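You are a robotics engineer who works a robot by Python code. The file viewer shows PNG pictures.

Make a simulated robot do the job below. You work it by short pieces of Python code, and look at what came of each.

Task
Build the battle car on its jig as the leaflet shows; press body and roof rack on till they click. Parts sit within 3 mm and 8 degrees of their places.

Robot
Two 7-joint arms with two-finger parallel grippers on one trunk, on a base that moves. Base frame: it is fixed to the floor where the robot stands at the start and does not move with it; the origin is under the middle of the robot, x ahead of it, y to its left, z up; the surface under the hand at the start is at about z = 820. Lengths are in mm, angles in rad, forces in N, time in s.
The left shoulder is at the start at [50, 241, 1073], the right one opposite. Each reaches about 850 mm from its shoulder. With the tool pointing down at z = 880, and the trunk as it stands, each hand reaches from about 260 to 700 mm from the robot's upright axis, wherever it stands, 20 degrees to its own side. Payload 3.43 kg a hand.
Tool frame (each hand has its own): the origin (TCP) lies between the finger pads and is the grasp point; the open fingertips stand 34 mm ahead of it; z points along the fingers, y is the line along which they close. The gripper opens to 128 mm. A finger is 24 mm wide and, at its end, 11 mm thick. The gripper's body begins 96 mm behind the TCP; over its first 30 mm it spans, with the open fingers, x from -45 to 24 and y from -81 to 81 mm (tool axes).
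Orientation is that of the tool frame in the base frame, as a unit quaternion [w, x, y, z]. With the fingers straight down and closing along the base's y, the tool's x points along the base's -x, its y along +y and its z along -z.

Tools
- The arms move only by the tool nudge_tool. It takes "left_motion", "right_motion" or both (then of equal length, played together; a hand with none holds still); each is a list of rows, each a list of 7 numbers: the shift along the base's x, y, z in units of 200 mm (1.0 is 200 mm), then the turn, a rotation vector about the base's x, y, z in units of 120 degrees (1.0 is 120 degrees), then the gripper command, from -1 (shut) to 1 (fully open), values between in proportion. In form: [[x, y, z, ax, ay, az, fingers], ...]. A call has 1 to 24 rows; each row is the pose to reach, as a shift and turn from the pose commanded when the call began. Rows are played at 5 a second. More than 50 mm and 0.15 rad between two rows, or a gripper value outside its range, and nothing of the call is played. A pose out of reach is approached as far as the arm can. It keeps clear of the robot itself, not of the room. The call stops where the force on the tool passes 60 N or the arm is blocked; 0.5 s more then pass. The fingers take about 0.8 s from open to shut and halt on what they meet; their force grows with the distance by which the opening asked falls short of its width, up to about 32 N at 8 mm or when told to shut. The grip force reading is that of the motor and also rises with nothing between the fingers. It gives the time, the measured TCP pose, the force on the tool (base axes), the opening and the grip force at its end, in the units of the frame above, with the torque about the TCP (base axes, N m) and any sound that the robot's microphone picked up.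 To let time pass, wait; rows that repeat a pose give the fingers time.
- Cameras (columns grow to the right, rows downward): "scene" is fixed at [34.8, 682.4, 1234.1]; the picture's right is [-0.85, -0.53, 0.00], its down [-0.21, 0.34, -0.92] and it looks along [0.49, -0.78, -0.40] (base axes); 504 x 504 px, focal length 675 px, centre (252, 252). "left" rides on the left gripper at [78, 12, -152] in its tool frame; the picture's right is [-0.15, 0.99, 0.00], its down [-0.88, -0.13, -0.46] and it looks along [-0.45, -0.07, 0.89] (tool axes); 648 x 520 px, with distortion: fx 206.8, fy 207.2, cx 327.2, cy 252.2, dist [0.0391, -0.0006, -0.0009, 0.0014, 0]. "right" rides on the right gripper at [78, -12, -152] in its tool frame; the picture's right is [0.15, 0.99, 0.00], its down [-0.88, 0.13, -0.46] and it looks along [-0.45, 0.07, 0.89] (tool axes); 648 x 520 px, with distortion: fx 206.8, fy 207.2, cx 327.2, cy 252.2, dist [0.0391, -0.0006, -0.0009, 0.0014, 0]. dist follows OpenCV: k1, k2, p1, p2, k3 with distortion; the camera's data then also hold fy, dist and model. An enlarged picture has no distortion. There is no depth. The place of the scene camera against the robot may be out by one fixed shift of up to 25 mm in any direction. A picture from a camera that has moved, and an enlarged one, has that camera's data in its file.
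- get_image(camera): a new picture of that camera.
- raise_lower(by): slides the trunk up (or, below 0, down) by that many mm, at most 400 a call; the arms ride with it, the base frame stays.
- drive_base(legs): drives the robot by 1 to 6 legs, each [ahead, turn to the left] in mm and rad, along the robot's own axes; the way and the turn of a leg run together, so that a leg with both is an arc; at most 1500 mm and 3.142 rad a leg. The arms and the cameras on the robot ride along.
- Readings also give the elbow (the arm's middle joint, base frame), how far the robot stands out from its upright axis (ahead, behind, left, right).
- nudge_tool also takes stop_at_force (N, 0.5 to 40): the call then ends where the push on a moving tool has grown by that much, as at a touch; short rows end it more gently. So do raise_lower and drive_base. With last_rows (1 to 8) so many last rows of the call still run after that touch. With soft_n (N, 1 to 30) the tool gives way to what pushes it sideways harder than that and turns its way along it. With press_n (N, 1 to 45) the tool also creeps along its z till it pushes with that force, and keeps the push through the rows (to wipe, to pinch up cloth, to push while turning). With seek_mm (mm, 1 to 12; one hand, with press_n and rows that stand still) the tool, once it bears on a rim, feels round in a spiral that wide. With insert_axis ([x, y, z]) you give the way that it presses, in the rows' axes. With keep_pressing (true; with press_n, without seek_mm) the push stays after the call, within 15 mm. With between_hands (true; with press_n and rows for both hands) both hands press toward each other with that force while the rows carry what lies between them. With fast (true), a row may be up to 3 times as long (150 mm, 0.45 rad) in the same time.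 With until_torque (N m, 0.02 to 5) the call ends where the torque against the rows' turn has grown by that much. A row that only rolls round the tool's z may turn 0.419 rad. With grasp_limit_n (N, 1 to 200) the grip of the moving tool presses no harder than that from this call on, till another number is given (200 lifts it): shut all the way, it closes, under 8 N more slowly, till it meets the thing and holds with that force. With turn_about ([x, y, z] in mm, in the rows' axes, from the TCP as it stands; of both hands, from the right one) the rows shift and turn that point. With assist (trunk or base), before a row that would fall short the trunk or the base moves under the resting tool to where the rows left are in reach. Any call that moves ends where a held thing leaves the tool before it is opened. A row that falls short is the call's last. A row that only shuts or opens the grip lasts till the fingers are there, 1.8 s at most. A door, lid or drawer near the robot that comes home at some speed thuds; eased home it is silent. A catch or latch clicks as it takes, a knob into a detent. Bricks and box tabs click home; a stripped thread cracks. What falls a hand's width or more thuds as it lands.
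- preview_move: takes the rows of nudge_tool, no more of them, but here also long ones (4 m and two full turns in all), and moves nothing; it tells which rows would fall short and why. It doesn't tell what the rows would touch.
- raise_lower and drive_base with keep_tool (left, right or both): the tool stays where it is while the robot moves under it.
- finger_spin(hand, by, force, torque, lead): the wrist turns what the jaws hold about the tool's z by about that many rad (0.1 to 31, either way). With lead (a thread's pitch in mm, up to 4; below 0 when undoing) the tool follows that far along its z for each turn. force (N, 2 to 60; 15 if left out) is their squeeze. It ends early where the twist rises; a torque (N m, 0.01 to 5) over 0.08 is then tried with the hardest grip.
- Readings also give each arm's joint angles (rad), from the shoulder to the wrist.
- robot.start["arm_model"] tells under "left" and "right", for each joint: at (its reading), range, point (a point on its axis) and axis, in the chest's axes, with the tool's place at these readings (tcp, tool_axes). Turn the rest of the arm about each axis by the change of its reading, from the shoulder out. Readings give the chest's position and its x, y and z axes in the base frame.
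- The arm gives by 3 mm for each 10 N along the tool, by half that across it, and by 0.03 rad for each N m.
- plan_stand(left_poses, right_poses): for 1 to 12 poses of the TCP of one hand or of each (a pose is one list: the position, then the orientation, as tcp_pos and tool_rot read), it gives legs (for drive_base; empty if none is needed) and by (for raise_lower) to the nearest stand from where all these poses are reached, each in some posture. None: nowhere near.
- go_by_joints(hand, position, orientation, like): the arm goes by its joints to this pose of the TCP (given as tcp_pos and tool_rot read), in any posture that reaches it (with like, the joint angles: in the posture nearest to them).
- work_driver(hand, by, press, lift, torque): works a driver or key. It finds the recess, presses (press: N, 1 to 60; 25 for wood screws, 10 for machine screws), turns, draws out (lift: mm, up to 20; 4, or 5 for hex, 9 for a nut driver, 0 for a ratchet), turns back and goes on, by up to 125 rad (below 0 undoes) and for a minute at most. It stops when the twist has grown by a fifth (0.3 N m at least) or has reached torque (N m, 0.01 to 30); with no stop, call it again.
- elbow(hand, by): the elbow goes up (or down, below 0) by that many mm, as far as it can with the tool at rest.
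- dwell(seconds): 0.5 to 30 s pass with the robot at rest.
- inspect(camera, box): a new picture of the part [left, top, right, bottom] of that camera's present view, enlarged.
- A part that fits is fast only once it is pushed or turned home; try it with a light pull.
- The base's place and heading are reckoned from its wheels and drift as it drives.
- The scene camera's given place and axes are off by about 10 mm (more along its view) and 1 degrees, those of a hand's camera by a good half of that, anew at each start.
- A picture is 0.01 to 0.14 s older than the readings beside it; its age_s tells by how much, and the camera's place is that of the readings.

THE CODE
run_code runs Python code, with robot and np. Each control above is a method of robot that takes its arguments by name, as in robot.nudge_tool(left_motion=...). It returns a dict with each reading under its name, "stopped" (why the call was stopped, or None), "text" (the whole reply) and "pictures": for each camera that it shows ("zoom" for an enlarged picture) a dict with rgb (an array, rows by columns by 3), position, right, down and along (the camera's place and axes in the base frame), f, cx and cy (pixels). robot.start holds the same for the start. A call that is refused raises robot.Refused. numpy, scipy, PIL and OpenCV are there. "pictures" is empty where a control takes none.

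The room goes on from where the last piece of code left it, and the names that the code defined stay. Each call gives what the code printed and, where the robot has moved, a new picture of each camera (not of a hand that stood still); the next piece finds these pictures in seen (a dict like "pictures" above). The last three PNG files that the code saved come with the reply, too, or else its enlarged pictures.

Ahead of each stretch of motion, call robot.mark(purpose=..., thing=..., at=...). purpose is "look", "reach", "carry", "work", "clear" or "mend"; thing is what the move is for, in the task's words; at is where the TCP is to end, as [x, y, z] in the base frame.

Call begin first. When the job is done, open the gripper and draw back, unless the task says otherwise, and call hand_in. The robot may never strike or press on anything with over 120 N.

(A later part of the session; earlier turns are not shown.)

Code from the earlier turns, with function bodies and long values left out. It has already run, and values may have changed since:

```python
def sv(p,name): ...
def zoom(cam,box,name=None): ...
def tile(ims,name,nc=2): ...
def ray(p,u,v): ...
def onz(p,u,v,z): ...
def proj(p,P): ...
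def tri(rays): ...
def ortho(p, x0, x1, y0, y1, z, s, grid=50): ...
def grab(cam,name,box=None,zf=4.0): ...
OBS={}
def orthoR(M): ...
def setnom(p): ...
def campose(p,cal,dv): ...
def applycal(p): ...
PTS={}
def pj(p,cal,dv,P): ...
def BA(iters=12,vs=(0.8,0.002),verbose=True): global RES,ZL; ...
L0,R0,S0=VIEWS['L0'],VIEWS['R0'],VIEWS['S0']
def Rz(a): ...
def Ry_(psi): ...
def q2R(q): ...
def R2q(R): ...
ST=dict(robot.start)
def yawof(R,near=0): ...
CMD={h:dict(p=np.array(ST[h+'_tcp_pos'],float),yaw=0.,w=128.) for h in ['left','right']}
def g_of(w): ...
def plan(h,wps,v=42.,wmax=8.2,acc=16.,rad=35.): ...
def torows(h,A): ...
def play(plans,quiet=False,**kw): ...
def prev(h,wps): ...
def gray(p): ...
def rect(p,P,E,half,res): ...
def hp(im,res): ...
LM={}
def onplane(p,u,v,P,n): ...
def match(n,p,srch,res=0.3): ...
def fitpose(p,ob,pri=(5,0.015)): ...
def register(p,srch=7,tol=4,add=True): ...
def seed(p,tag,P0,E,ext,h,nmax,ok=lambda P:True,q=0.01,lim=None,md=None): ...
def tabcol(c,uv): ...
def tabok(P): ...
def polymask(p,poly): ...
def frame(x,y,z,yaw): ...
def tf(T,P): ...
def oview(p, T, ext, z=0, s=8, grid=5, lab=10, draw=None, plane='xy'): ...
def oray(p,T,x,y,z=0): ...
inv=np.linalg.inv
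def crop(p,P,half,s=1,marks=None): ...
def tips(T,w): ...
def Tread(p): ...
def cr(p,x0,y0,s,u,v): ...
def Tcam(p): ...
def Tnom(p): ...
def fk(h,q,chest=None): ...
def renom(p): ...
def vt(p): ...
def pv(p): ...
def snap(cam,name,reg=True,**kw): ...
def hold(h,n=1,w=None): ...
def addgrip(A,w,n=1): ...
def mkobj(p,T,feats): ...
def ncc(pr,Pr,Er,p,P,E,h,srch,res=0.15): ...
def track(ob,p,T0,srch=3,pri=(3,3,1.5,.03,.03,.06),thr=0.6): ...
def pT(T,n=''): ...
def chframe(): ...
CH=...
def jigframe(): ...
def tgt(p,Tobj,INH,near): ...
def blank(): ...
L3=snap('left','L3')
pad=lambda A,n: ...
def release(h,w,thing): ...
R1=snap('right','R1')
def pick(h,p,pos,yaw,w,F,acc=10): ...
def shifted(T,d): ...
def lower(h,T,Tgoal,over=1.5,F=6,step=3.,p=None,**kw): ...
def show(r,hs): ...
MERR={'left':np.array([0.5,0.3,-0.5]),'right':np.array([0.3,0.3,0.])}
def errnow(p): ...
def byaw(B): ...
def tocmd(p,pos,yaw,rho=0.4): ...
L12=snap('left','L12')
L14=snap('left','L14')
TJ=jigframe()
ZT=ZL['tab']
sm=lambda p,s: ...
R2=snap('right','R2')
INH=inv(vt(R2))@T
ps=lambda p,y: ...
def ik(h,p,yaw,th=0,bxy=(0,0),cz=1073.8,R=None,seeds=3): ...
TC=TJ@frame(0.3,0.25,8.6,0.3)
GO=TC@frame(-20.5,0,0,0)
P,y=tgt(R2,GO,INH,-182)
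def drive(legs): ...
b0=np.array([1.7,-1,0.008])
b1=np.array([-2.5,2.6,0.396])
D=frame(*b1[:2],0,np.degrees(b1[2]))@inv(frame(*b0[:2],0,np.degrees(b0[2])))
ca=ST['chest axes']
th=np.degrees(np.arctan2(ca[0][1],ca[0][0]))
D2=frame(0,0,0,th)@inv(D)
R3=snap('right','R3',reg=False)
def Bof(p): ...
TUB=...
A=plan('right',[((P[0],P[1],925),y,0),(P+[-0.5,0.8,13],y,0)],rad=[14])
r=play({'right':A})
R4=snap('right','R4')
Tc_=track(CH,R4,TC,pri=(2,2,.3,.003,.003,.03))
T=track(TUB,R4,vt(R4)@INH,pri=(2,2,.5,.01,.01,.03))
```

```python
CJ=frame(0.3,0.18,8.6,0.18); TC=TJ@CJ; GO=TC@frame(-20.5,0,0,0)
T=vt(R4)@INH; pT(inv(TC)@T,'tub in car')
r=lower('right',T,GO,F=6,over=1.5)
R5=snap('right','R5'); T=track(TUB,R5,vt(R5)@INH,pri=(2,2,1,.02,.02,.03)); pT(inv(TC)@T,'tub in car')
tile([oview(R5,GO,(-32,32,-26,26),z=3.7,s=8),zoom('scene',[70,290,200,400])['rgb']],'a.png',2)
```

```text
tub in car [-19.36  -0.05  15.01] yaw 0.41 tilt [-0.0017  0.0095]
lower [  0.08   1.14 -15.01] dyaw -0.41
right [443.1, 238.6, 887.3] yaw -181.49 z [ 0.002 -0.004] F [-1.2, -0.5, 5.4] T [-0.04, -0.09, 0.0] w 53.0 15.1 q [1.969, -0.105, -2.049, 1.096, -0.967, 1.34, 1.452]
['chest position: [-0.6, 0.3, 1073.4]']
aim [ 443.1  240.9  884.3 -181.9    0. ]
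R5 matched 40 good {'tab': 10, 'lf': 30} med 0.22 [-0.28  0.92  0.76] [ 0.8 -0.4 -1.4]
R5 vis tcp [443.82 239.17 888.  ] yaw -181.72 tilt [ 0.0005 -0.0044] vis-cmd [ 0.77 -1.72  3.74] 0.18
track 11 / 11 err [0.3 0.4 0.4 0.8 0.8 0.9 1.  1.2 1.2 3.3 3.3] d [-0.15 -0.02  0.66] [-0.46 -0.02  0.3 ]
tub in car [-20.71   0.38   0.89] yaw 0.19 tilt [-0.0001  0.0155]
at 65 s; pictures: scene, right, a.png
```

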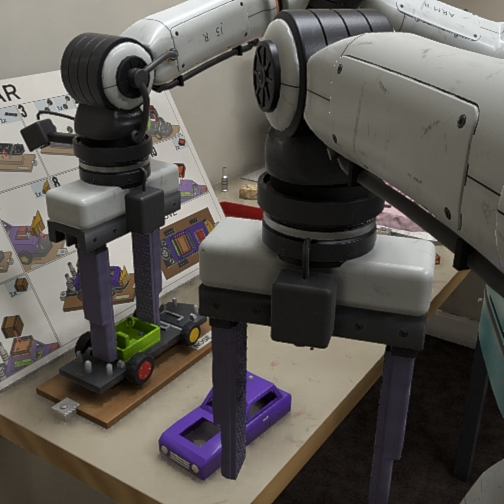

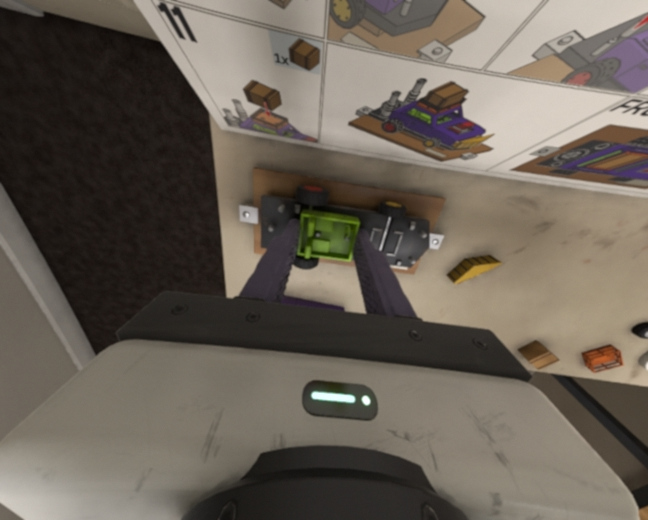

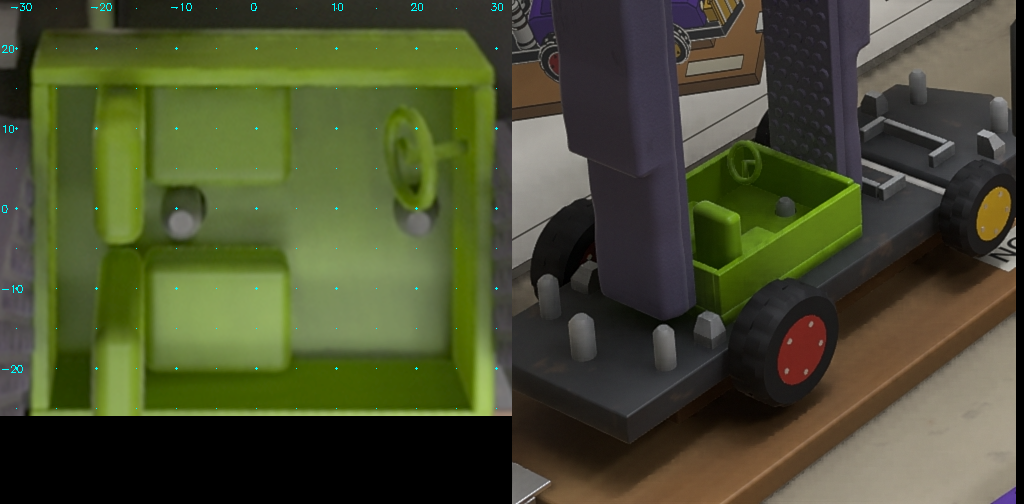

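```python
Pl=np.array([PTS[n] for n in LM if n.startswith('lf#') and len(OBS[n])>2]); c0=Pl.mean(0); nl=np.linalg.svd(Pl-c0)[2][2]; nl*=np.sign(nl[2]); e0=np.cross([0,0,1],nl); e0/=np.linalg.norm(e0)
TL=np.eye(4);TL[:3,:3]=np.stack([e0,np.cross(nl,e0),nl],1);TL[:3,3]=PTS['lf_bl']-nl*((PTS['lf_bl']-c0)@nl)
ims=[oview(L0,TL,(325,405,180,260),s=6,grid=0),oview(L12,TL,(270,410,10,80),s=6,grid=0),oview(R5,TL,(85,165,95,175),s=6,grid=0),zoom('right',[80,120,188,206])['rgb']]
tile(ims,'a.png',2)
Te=frame(388,-555,ZT,0)
tile([oview(R0,Te,(-90,90,-90,50),z=z,s=3.5,grid=10,lab=20) for z in (0,30)],'b.png',2)
```

```text
at 65 s; pictures: a.png, b.png
```

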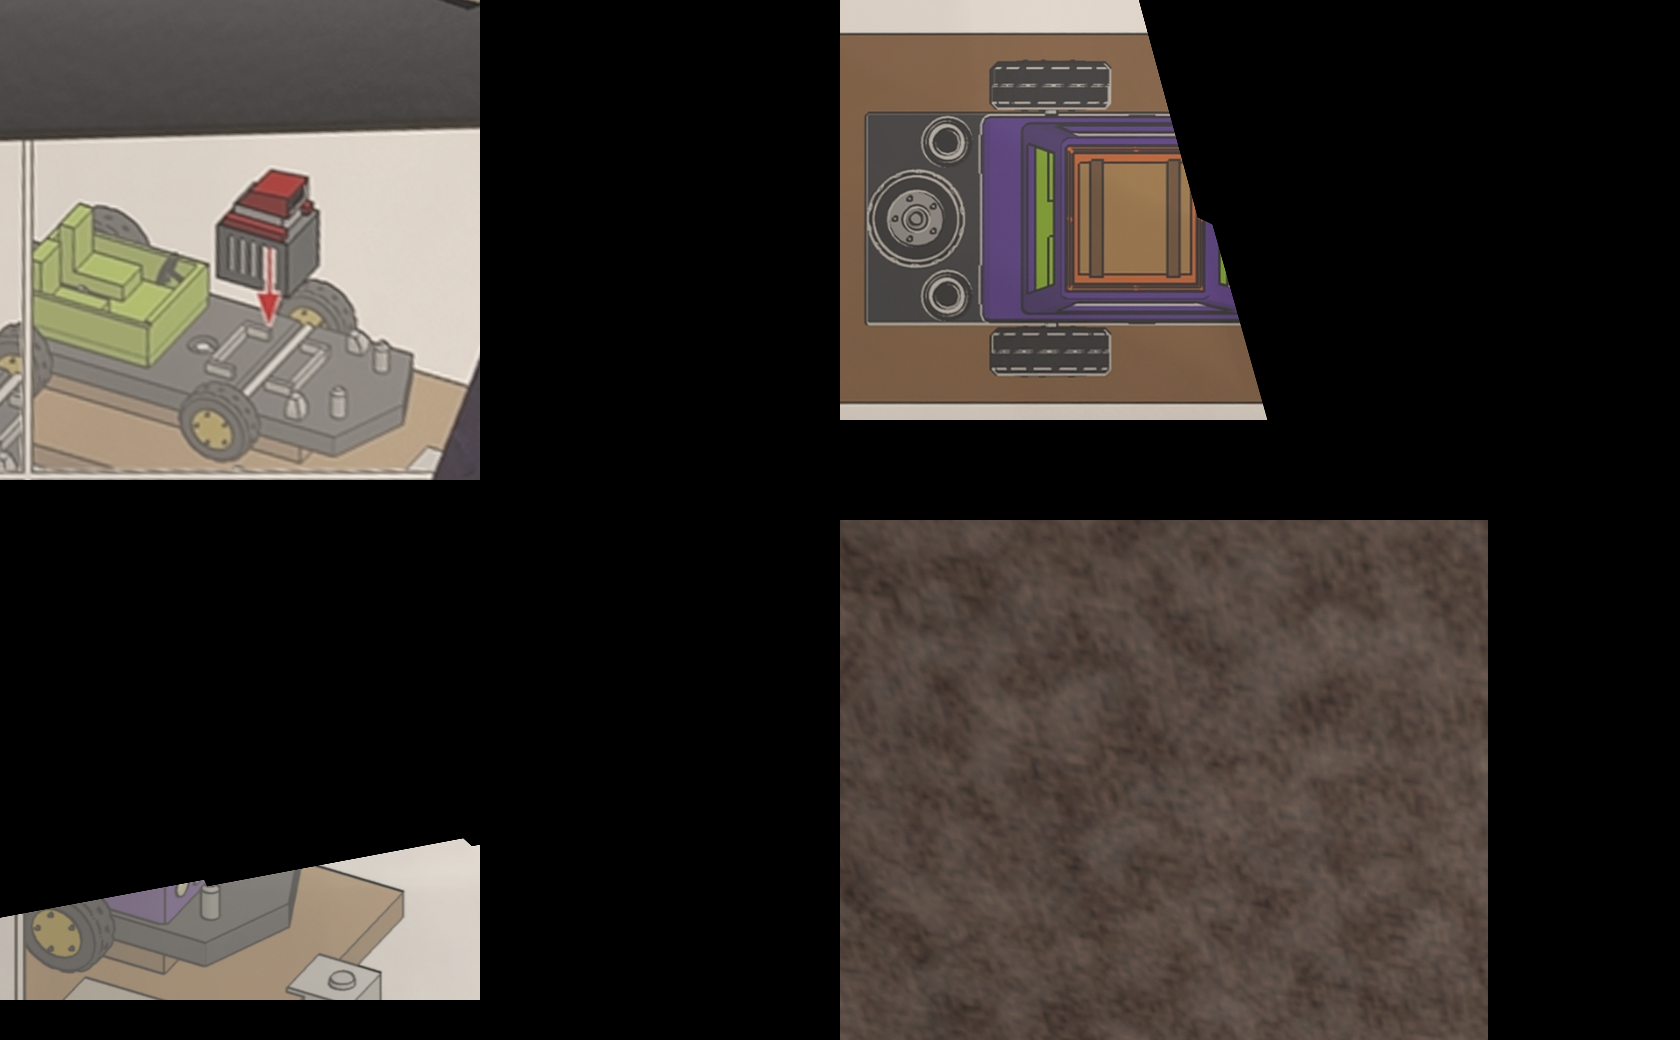

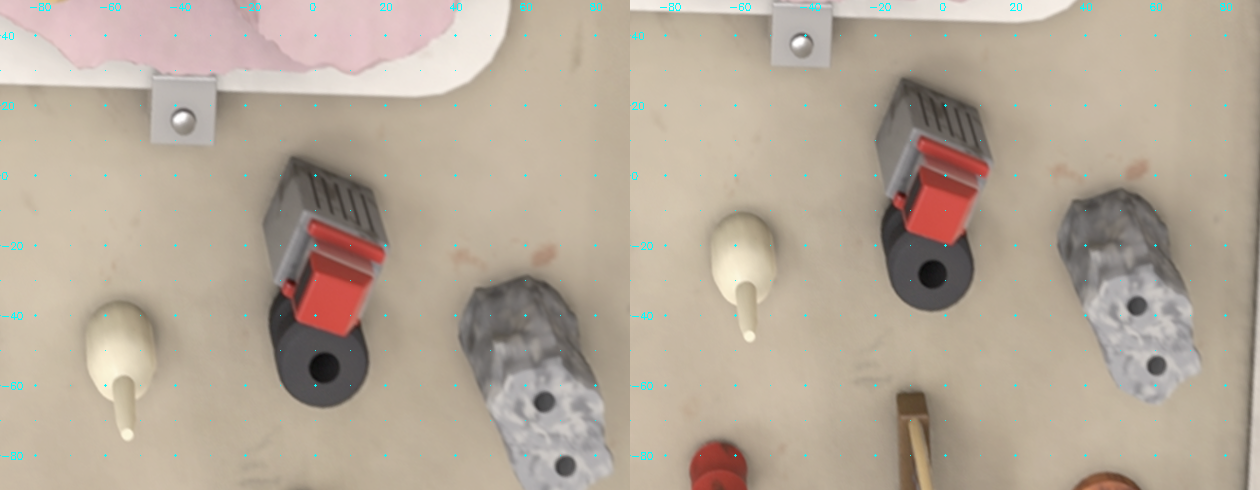

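```python
print('dowel',tri([ray(R0,781,715),ray(R1,334,104)]))
Te=frame(388.8,-564.3,ZT,157.8)
r=release('right',63,'green seat tub'); assert r['right_gripper_width']>59
c=CMD['right']['p']
A=plan('right',[((c[0],c[1],945),-180,63),((415,-250,975),-140,55),((388.8,-564.3,975),-112.2,46),((388.8,-564.3,912),-112.2,44)],rad=[22,60,35],v=48,acc=18)
print(len(A),robot.preview_move(right_motion=torows('right',A))['text'])
robot.mark(purpose='reach',thing='engine',at=[389,-564,863])
r=play({'right':A})
R6=snap('right','R6')
tile([oview(R6,Te,(-45,45,-35,55),z=z,s=6) for z in (0,22)],'a.png',2)
```

```text
dowel (array([ 395.54730019, -415.35035903,  885.68739948]), [0.047766127301853166, 0.047766127301861624])
right [443.3, 238.6, 887.4] yaw -181.49 z [-0.    -0.004] F [0.7, -0.4, -0.1] T [0.0, -0.01, 0.04] w 63.1 0.1 q [1.969, -0.105, -2.049, 1.094, -0.965, 1.342, 1.45]
['chest position: [-0.2, 0.5, 1073.3]']
22 every row is in reach
right [389.3, -568.0, 912.5] yaw -111.86 z [ 0.005 -0.004] F [-0.3, 0.7, -0.5] T [-0.04, 0.0, 0.02] w 45.0 0.2 q [1.203, 2.213, -1.243, 1.634, -1.356, 1.58, -1.335]
['chest position: [-0.2, 0.5, 1073.6]']
R6 matched 1 good {'tab': 1} med 0.00 [0.65 0.99 0.21] [ 2.3 -1.6  0.5]
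R6 vis tcp [ 388.89 -567.49  912.65] yaw -111.94 tilt [ 0.0058 -0.0026] vis-cmd [ 0.09 -3.19  0.65] 0.26
at 73 s; pictures: scene, right, a.png
```

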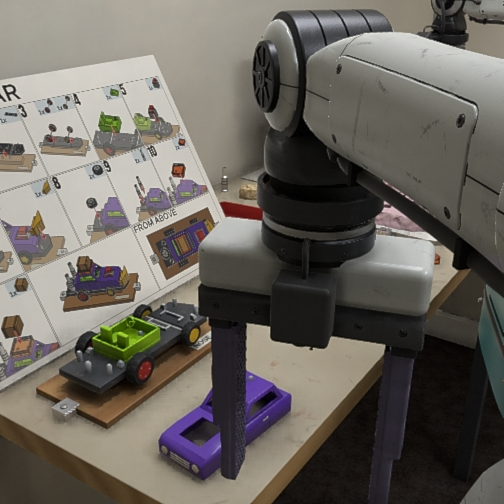

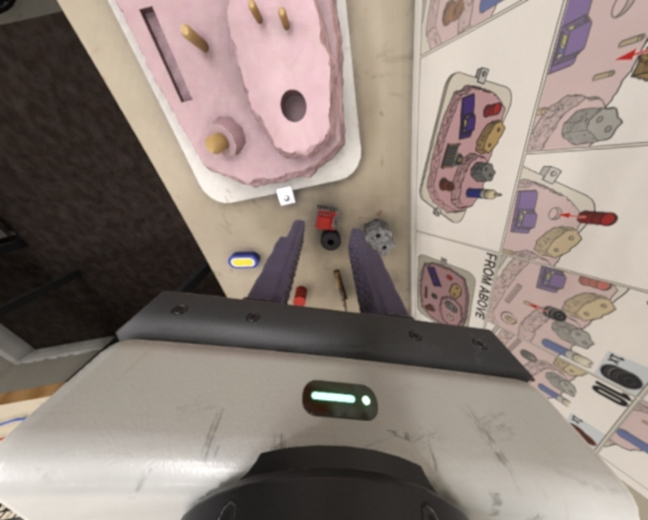

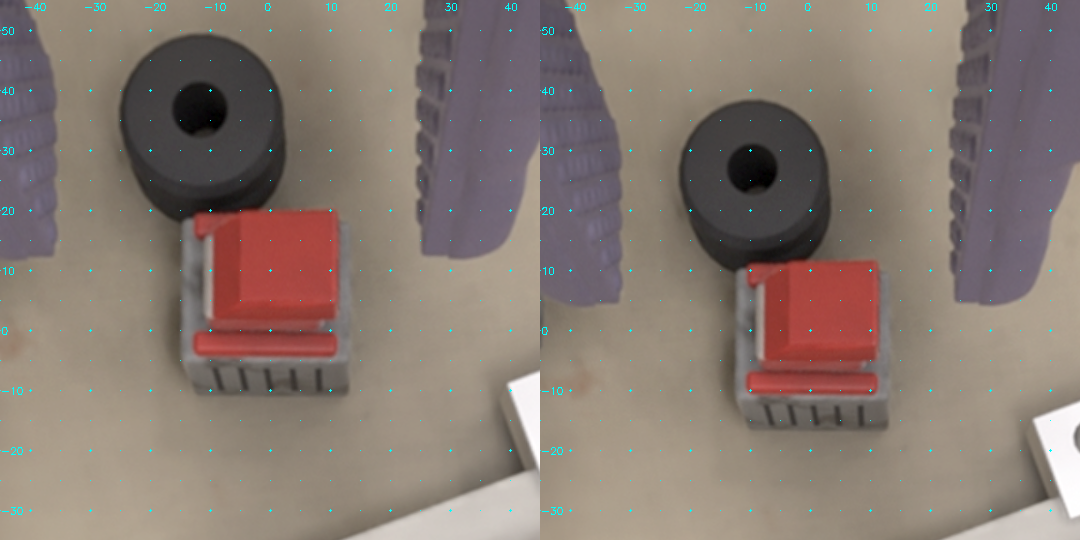

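```python
EL=TL[:3,:2].T
def lfmask(c,uv): return ~((c[...,2]-c[...,1]>8)&(c.sum(-1)<330)&(c[...,2]-c[...,1]<30))&(uv[...,1]>40)&(uv[...,1]<1120)&(uv[...,0]>30)&(uv[...,0]<2430)
seed(R1,'l2',PTS['lf2_bl'],EL,(3,300,3,150),6,50,lim=polymask(R1,[(10,665),(920,700),(780,1130),(600,1120),(430,1270),(380,1390),(10,1390)]),md=16)
seed(R0,'l2',PTS['lf2_bl'],EL,(100,410,3,250),6,50,lim=polymask(R0,[(10,850),(125,757),(800,880),(560,1100),(370,1250),(380,1340),(300,1420),(10,1420)]),md=18)
for p in (R0,R1,R2,R6): register(p)
BA(verbose=['R0','R1','R2','R3','R4','R5','R6']); pv(R6); TJ=jigframe(); ZT=ZL['tab']; Te[2,3]=ZT
tile([oview(p,Te,(-22,22,-22,22),z=z,s=10) for p in (R6,R0) for z in (0,20,36)],'a.png',3)
```

```text
l2 47
l2 39
R0 matched 79 good {'tab': 26, 'jb': 4, 'lf': 30, 'l2': 19} med 0.43 [-1.47  0.23  0.05] [-1.3 -2.1 -1.1]
R1 matched 35 good {'tab': 19, 'lf': 15} med 0.08 [0.01 0.22 0.58] [ 0.2 -0.  -0.1]
R2 matched 43 good {'tab': 12, 'lf': 4, 'l2': 26} med 0.29 [ 0.01 -0.16  0.12] [ 1.1 -0.4  0.2]
R6 matched 32 good {'l2': 20} med 1.70 [ 4.47 -1.03  0.43] [ 2.  15.5 -0.1]
left [0.25 0.01 0.22] [ 2.5 -4.  -2.2  0.4  0.1] sd [0.3 0.4 0.6] [0.6 0.8 1.  0.6 0.2]
right [ 0.52  0.83 -7.38] [-5.2  0.6 -4.5  0.2  0. ] sd [0.4 0.5 0.7] [0.9 1.  1.2 0.5 0.4]
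scene [3.86 9.7  8.07] [ -9.7  14.2 -11.   -0.7   0.2] sd [0.9 0.8 1.5] [0.5 1.  0.6 1.5 0.6]
R0 125 med px 0.18 [-0.1 -0.2 -0.3] [-0.1 -0.5  0.9]
R1 75 med px 0.06 [0.1 0.  0.5] [ 0.2 -0.   0.4]
R2 42 med px 0.04 [ 0.1 -0.1  0.2] [-0.1 -0.6  0.5]
R3 60 med px 0.12 [ 0.4 -1.8 -0.7] [ 0.3 -0.2 -1.5]
R4 55 med px 0.15 [ 0.3 -0.6 -0.5] [-0.6  0.3 -0.1]
R5 40 med px 0.10 [-0.5  0.6  0.6] [ 0.5 -0.  -0.8]
R6 20 med px 0.05 [ 0.4  0.4 -0.2] [ 1.1 -0.2 -0.7]
{'jb': 827.77, 'bl': 840.8, 'ch': 827.45, 'rack': 831.24, 'st': 863.59, 'tab': 819.61}
R6 vis tcp [ 388.33 -568.28  912.37] yaw -112.01 tilt [ 0.0045 -0.0037] vis-cmd [-0.47 -3.98  0.37] 0.19
at 73 s; pictures: a.png
```

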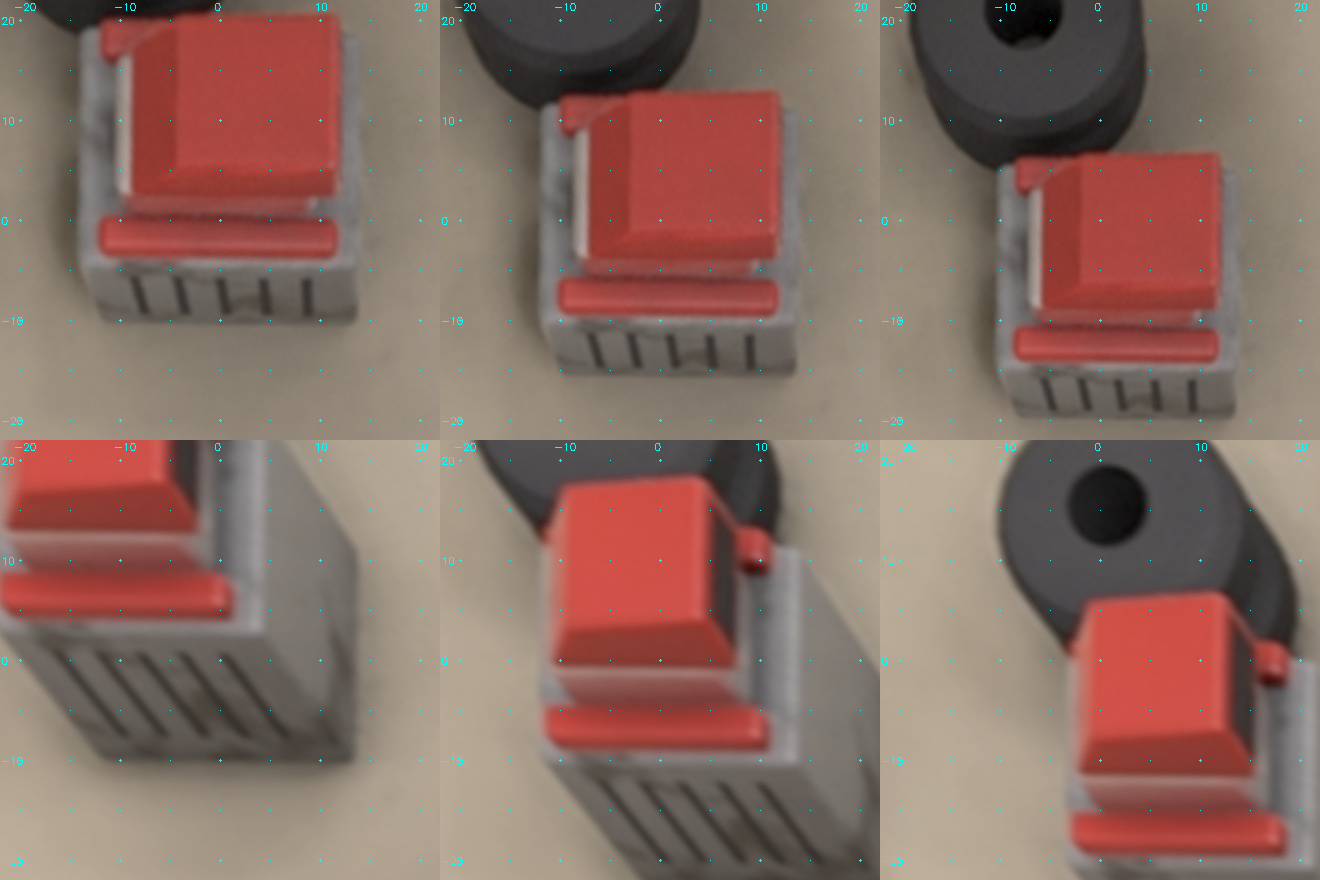

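```python
Te=Te@frame(0.9,0.75,0,-0.3); MERR['right']=np.array([0.3,-1.0,0.5])
ENG=mkobj(R6,Te,[(-9.5,-8.6,21.5,2.6),(9.5,-8.6,21.5,2.6),(-3,-7,33,3),(8,-7,30,3),(-8,8,22,2.6),(-5,-10.85,10,5,[[1,0,0],[0,0,1]]),(5,-10.85,10,5,[[1,0,0],[0,0,1]])])
tp,ty=tocmd(R6,Te[:3,3]+[0,0,41],-112.5,rho=0.7); print(tp,ty)
r=play({'right':addgrip(addgrip(plan('right',[(tp,ty,38)],acc=10),38),0)},grasp_limit_n=20)
R7=snap('right','R7'); T=track(ENG,R7,Te,pri=(3,3,.1,.003,.003,.06)); INH=inv(vt(R7))@T; pT(INH,'in hand')
tile([oview(R7,T,(-22,22,-22,22),z=z,s=10) for z in (0,20)],'a.png',2)
```

```text
[ 388.24438603 -561.29475048  860.20429404] -112.69171753181962
right [388.8, -564.6, 860.3] yaw -112.43 z [ 0.004 -0.002] F [0.4, 0.5, 0.3] T [0.01, -0.01, 0.0] w 25.4 18.5 q [1.25, 2.204, -1.412, 1.679, -1.396, 1.445, -1.306]
['chest position: [-0.2, 0.5, 1073.6]']
R7 matched 27 good {'tab': 1, 'l2': 26} med 0.67 [-0.26 -0.92  0.25] [ 4.9 -0.5  4. ]
R7 vis tcp [ 387.43 -564.89  859.61] yaw -112.28 tilt [0.0047 0.001 ] vis-cmd [-0.81 -3.6  -0.59] 0.41
track 5 / 7 err [0.3 0.3 0.6 0.8 1.6] d [ 0.35  0.72 -0.  ] [0.13 0.03 1.01]
in hand [-0.51 -0.37 40.  ] yaw -90.79 tilt [0.0049 0.0035]
at 75 s; pictures: scene, right, a.png
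```

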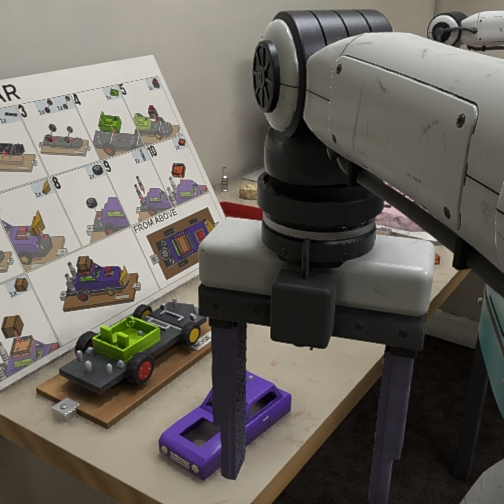

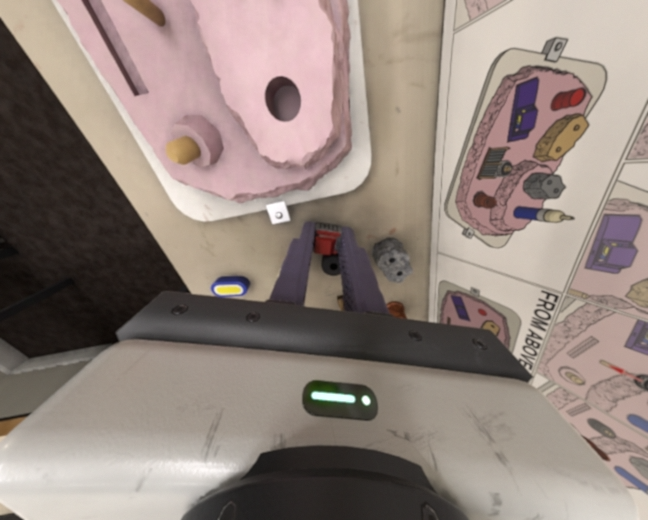

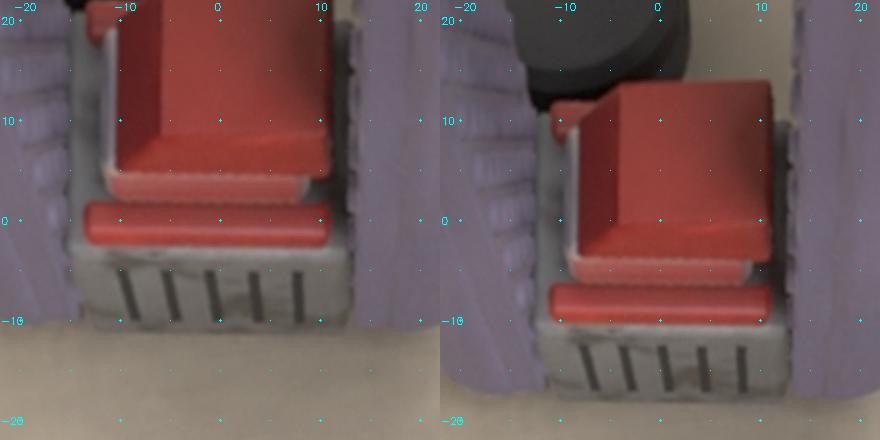

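```python
INH=INH@frame(0,-0.15,0,-0.7); ENG=mkobj(R7,vt(R7)@INH,[(-8.5,-8.6,21.5,2.6),(8.5,-8.6,21.5,2.6),(-4,-7,32,3),(7,-7,28,3),(-5,-10.85,10,5,[[1,0,0],[0,0,1]]),(5,-10.85,10,5,[[1,0,0],[0,0,1]])])
TC=TJ@CJ; GO=TC@frame(39.4,0,0,0); P,y=tgt(R7,GO,INH,0); print(P,y)
robot.mark(purpose='carry',thing='engine',at=P.round(1).tolist())
c=CMD['right']['p']; Pc=P-[0.5,-1.5,1.2]; y-=0.25
A=plan('right',[((c[0],c[1],975),-112.6,0),((415,-250,975),-62,0),((Pc[0],Pc[1],945),y,0),(Pc+[0,0,7.5],y,0)],rad=[35,60,22],v=48,acc=18)
print(len(A),robot.preview_move(right_motion=torows('right',A))['text'])
r=play({'right':A})
R8=snap('right','R8')
Tc_=track(CH,R8,TC,pri=(2,2,.3,.003,.003,.03)); pT(inv(TJ)@Tc_,'chassis in jig'); T=track(ENG,R8,vt(R8)@INH,pri=(2,2,.3,.005,.005,.01)); pT(inv(Tc_)@T,'engine in car')
tile([oview(R8,T,(-22,22,-22,22),z=0,s=10),oview(R8,Tc_,(10,80,-28,16),z=4,s=10)],'a.png',2)
```

```text
[442.143791   179.51965876 889.39619465] -1.7755150442675818
21 every row is in reach
right [440.7, 182.2, 896.6] yaw -1.95 z [0.    0.004] F [0.4, -0.7, -0.1] T [0.0, 0.02, 0.02] w 25.4 18.6 q [1.639, 0.18, -1.473, 1.401, -1.524, 1.684, -1.485]
['chest position: [-0.1, 0.6, 1073.4]']
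R8 matched 39 good {'tab': 19, 'jb': 3, 'lf': 17} med 0.16 [ 1.24 -0.35 -0.3 ] [-0.8 -0.1  0.1]
R8 vis tcp [442.31 181.22 895.79] yaw -2.05 tilt [0.0005 0.0041] vis-cmd [0.66 0.2  0.1 ] -0.02
track 14 / 20 err [0.2 0.3 0.3 0.5 0.6 0.8 0.9 1.1 1.2 1.3 1.6 1.8 2.3 4.6] d [-0.4  -0.3   0.19] [-0.11  0.03 -0.05]
chassis in jig [-0.1  -0.12  8.79] yaw 0.13 tilt [0.0005 0.002 ]
track 6 / 6 err [0.2 0.3 0.3 0.3 0.6 2.4] d [-0.02 -0.14 -0.  ] [-0.16 -0.07 -0.03]
engine in car [37.9   0.3   6.22] yaw -0.24 tilt [-0.0012 -0.0043]
at 81 s; pictures: scene, right, a.png
```

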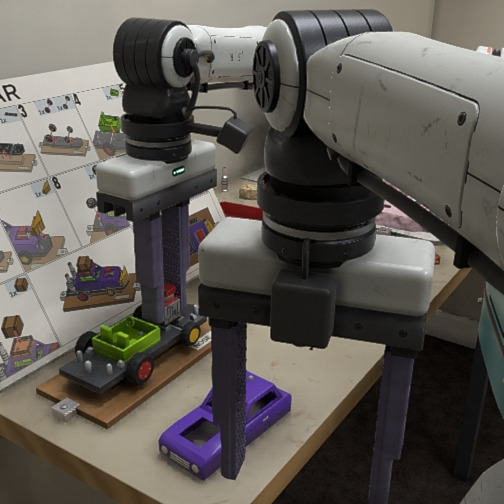

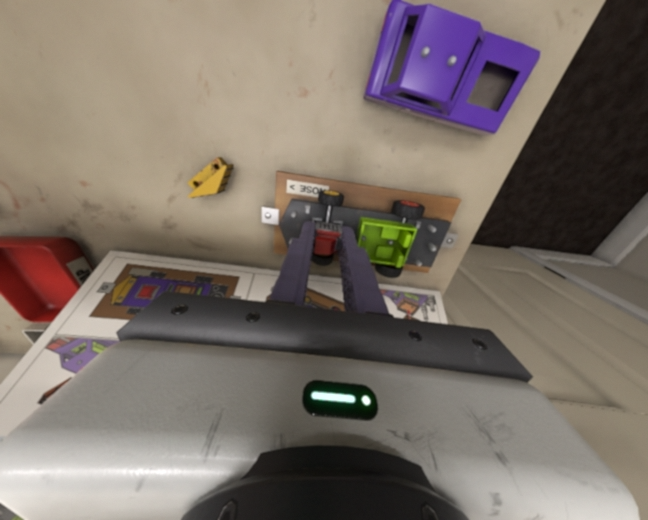

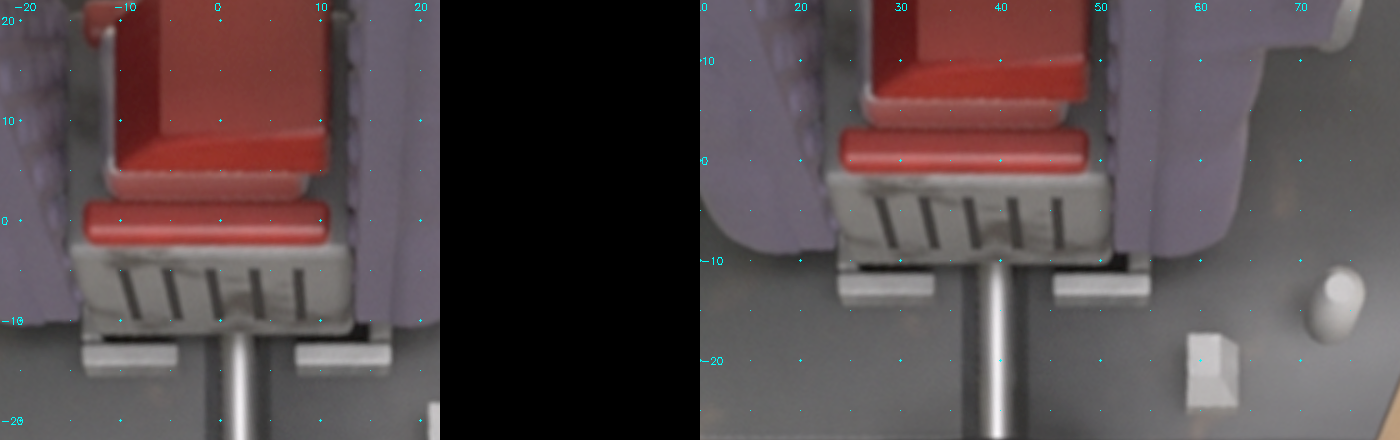

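```python
r=lower('right',T,shifted(Tc_@frame(39.4,0.2,0,0),[0,0.4,0]),F=4,over=1.5,step=1.0)
R9=snap('right','R9')
Tc_=track(CH,R9,TC,pri=(2,2,.3,.003,.003,.03)); pT(inv(TJ)@Tc_,'chassis in jig'); T=track(ENG,R9,vt(R9)@INH,pri=(2,2,.3,.005,.005,.01)); pT(inv(Tc_)@T,'engine in car')
tile([oview(R9,Tc_,(10,80,-28,16),z=4,s=10)],'a.png',1)
```

```text
lower [-0.16 -1.09 -6.22] dyaw 0.24
right [441.1, 179.0, 891.2] yaw -1.49 z [0.002 0.006] F [-0.2, -0.3, 3.0] T [0.02, -0.02, -0.01] w 25.4 18.0 q [1.628, 0.188, -1.478, 1.415, -1.532, 1.676, -1.491]
['chest position: [-0.3, 0.5, 1073.4]']
aim [441.5 179.9 888.   -1.8   0. ]
R9 matched 37 good {'tab': 18, 'jb': 3, 'lf': 16} med 0.16 [ 0.8  -0.07 -0.37] [-0.7  0.3 -0.1]
R9 vis tcp [442.64 178.83 889.79] yaw -1.56 tilt [0.0012 0.0047] vis-cmd [ 1.15 -1.1   1.81] 0.22
track 11 / 20 err [0.1 0.4 0.6 0.6 0.7 0.7 0.7 0.8 0.8 1.4 2.1] d [ 0.14 -0.36  0.23] [-0.05  0.01  0.28]
chassis in jig [ 0.44 -0.18  8.83] yaw 0.46 tilt [0.0002 0.0009]
track 6 / 6 err [0.1 0.2 0.2 0.3 0.4 2.6] d [-0.01 -0.15  0.02] [-0.12 -0.02 -0.1 ]
engine in car [39.74  0.57  0.19] yaw -0.17 tilt [ 0.0008 -0.0047]
at 82 s; pictures: scene, right, a.png
```

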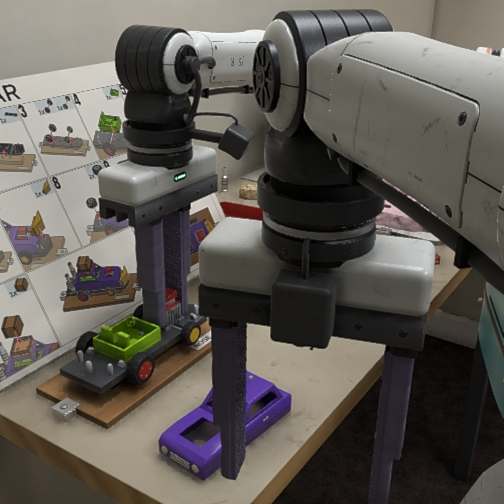

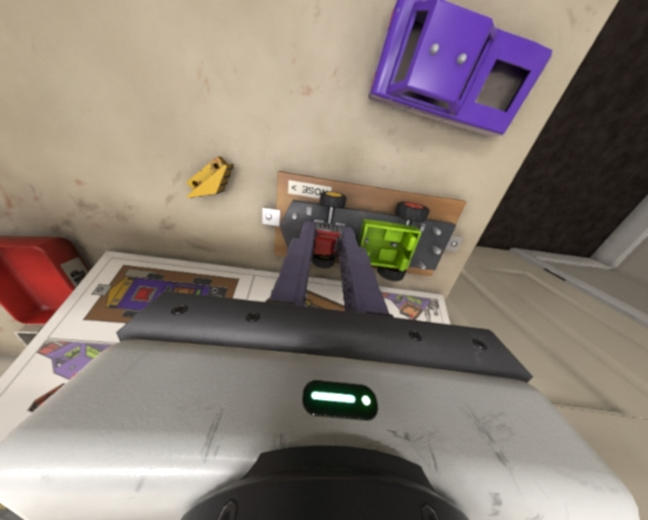

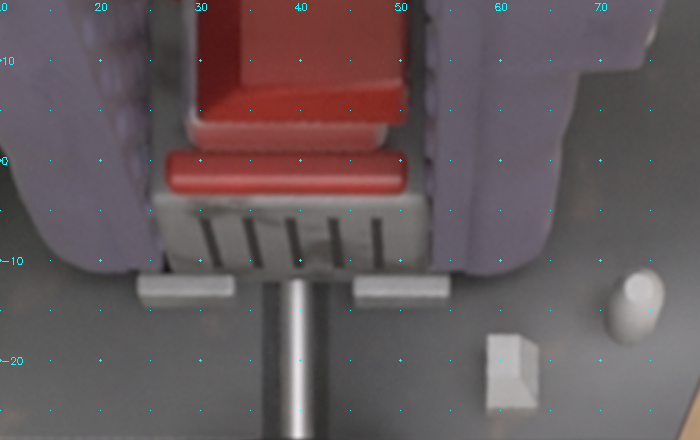

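```python
d=PTS['roofF']-PTS['roofR']; Tbd=frame(*((PTS['roofF']+PTS['roofR'])/2)[:2],ZT,np.degrees(np.arctan2(d[1],d[0]))); pT(Tbd); print(PTS['roofF'],PTS['roofR'])
tile([oview(L14,Tbd,(-50,95,-35,35),z=20,s=6),oview(L3,Tbd,(-50,95,-35,35),z=20,s=6),oview(L14,Tbd,(-50,95,-35,35),z=0,s=6),oview(R8,Tbd,(-50,95,-35,35),z=0,s=6),oview(S0,Tbd,(-50,95,-35,35),z=0,s=6),oview(L0,Tbd,(-50,95,-35,35),z=20,s=6)],'a.png',2)
```

```text
[302.37 242.04 819.61] yaw 82.32 tilt [0. 0.]
[303.70325416 251.93075565 862.29938702] [301.03592924 232.15846803 862.46114   ]
at 82 s; pictures: a.png
```

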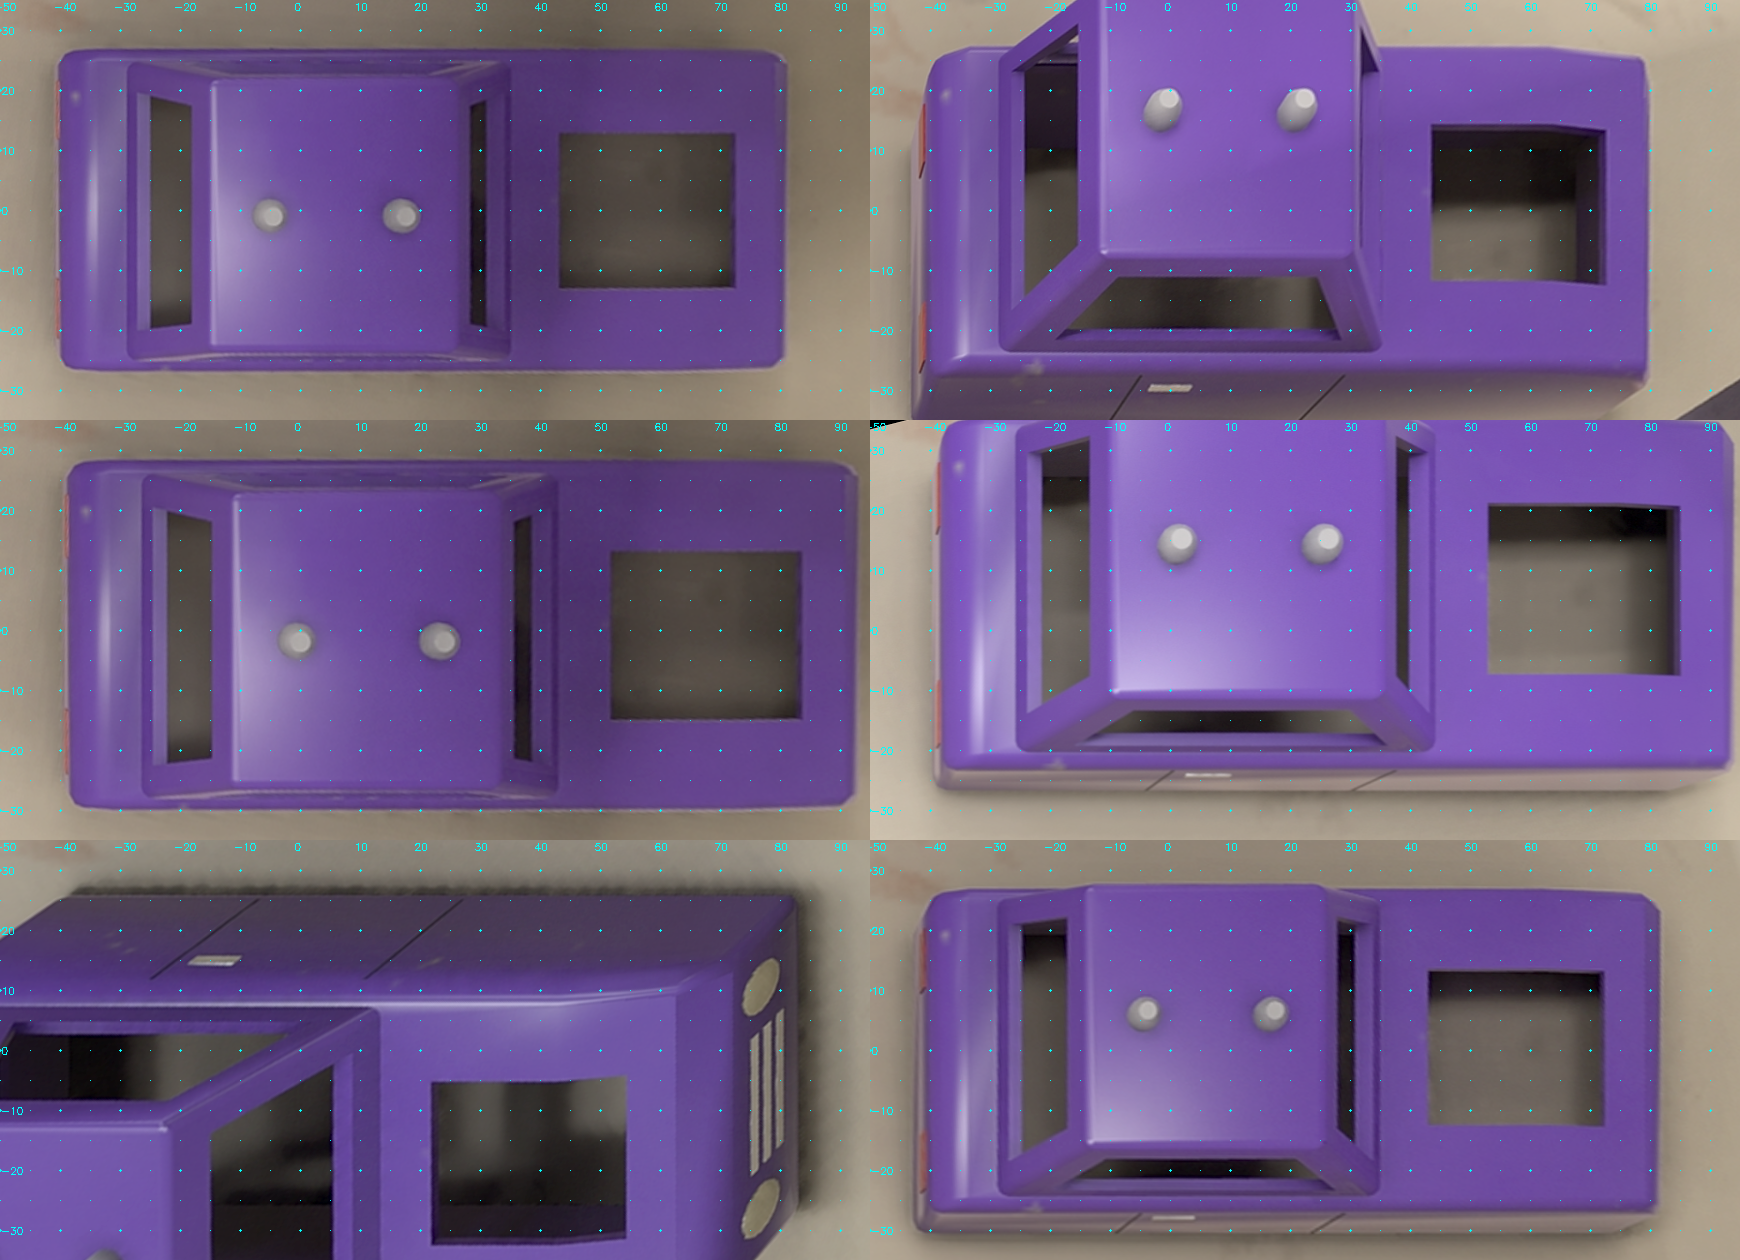

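```python
r=release('right',35,'engine'); assert r['right_gripper_width']>31
c=CMD['right']['p']; Tbd=Tbd@frame(0,0,0,0.0); G=tf(Tbd,[22,0,37])
AR=plan('right',[((c[0],c[1],950),-2,35),((388,-212,945),-91.7,40),((385,-212,915),-91.7,40)],rad=[22,20])
AL=plan('left',[((G[0],G[1],925),82.3,74),((G[0],G[1],890),82.3,72)],v=16,wmax=4,acc=6,rad=[20])
n=max(len(AL),len(AR)); print(len(AL),len(AR),robot.preview_move(left_motion=torows('left',pad(AL,n)),right_motion=torows('right',pad(AR,n)))['text'])
robot.mark(purpose='reach',thing='body',at=G.round(1).tolist())
r=play({'left':AL,'right':AR})
L15=snap('left','L15'); R10=snap('right','R10')
BD=mkobj(L14,Tbd,[(-10,0,42,3.5),(10,0,42,3.5),(42.6,13,21,3),(42.6,-13,21,3),(72.7,13,19.5,3),(72.7,-13,19.5,3),(-25.5,19,24,2.5),(-25.5,-19,24,2.5),(-20.5,17,34,2.5),(-20.5,-17,34,2.5),(-37.5,19,19.5,2)])
T=track(BD,L15,Tbd,pri=(3,3,.1,.003,.003,.06))
tile([oview(L15,Tbd,(-50,95,-35,35),z=20,s=5),crop(L15,tf(TC,[0,0,0]),(260,340),1)],'a.png',2)
```

```text
right [441.0, 179.6, 888.7] yaw -1.38 z [0.002 0.004] F [0.3, -0.9, 0.5] T [-0.02, 0.02, -0.03] w 34.9 0.2 q [1.627, 0.188, -1.48, 1.415, -1.534, 1.674, -1.491]
['chest position: [-0.2, 0.5, 1073.4]']
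14 16 every row is in reach
left [306.4, 262.7, 889.8] yaw 82.46 z [-0.004 -0.001] F [-0.1, -0.7, -0.1] T [0.01, 0.01, -0.02] w 72.6 0.0 q [2.032, 0.613, -1.916, 2.019, -1.255, 1.354, -0.791]
right [381.2, -213.8, 916.8] yaw -91.30 z [ 0.008 -0.006] F [0.0, 0.2, 0.0] T [-0.01, 0.01, -0.01] w 41.1 0.1 q [1.702, 1.578, -1.354, 2.412, -1.316, 1.803, -0.29]
['chest position: [-0.2, 0.5, 1073.4]']
L15 matched 25 good {'tab': 7, 'jb': 4, 'lf': 14} med 0.19 [0.3  0.12 0.17] [-0.1  0.  -1.4]
L15 vis tcp [307.39 262.75 889.81] yaw 82.27 tilt [-0.0044 -0.0016] vis-cmd [ 2.08 -1.1  -0.19] -0.03
R10 matched 27 good {'tab': 22, 'lf': 4} med 0.20 [ 1.16 -0.03  0.16] [ 0.8  1.3 -0.6]
R10 vis tcp [ 383.13 -214.09  916.8 ] yaw -91.38 tilt [ 0.0079 -0.0047] vis-cmd [-1.87 -2.09  1.8 ] 0.32
track 11 / 11 err [0.1 0.1 0.2 0.2 0.2 0.3 0.3 0.3 0.4 0.4 0.7] d [ 0.03 -0.    0.01] [ 0.02  0.04 -0.02]
at 87 s; pictures: scene, right, left, a.png
```

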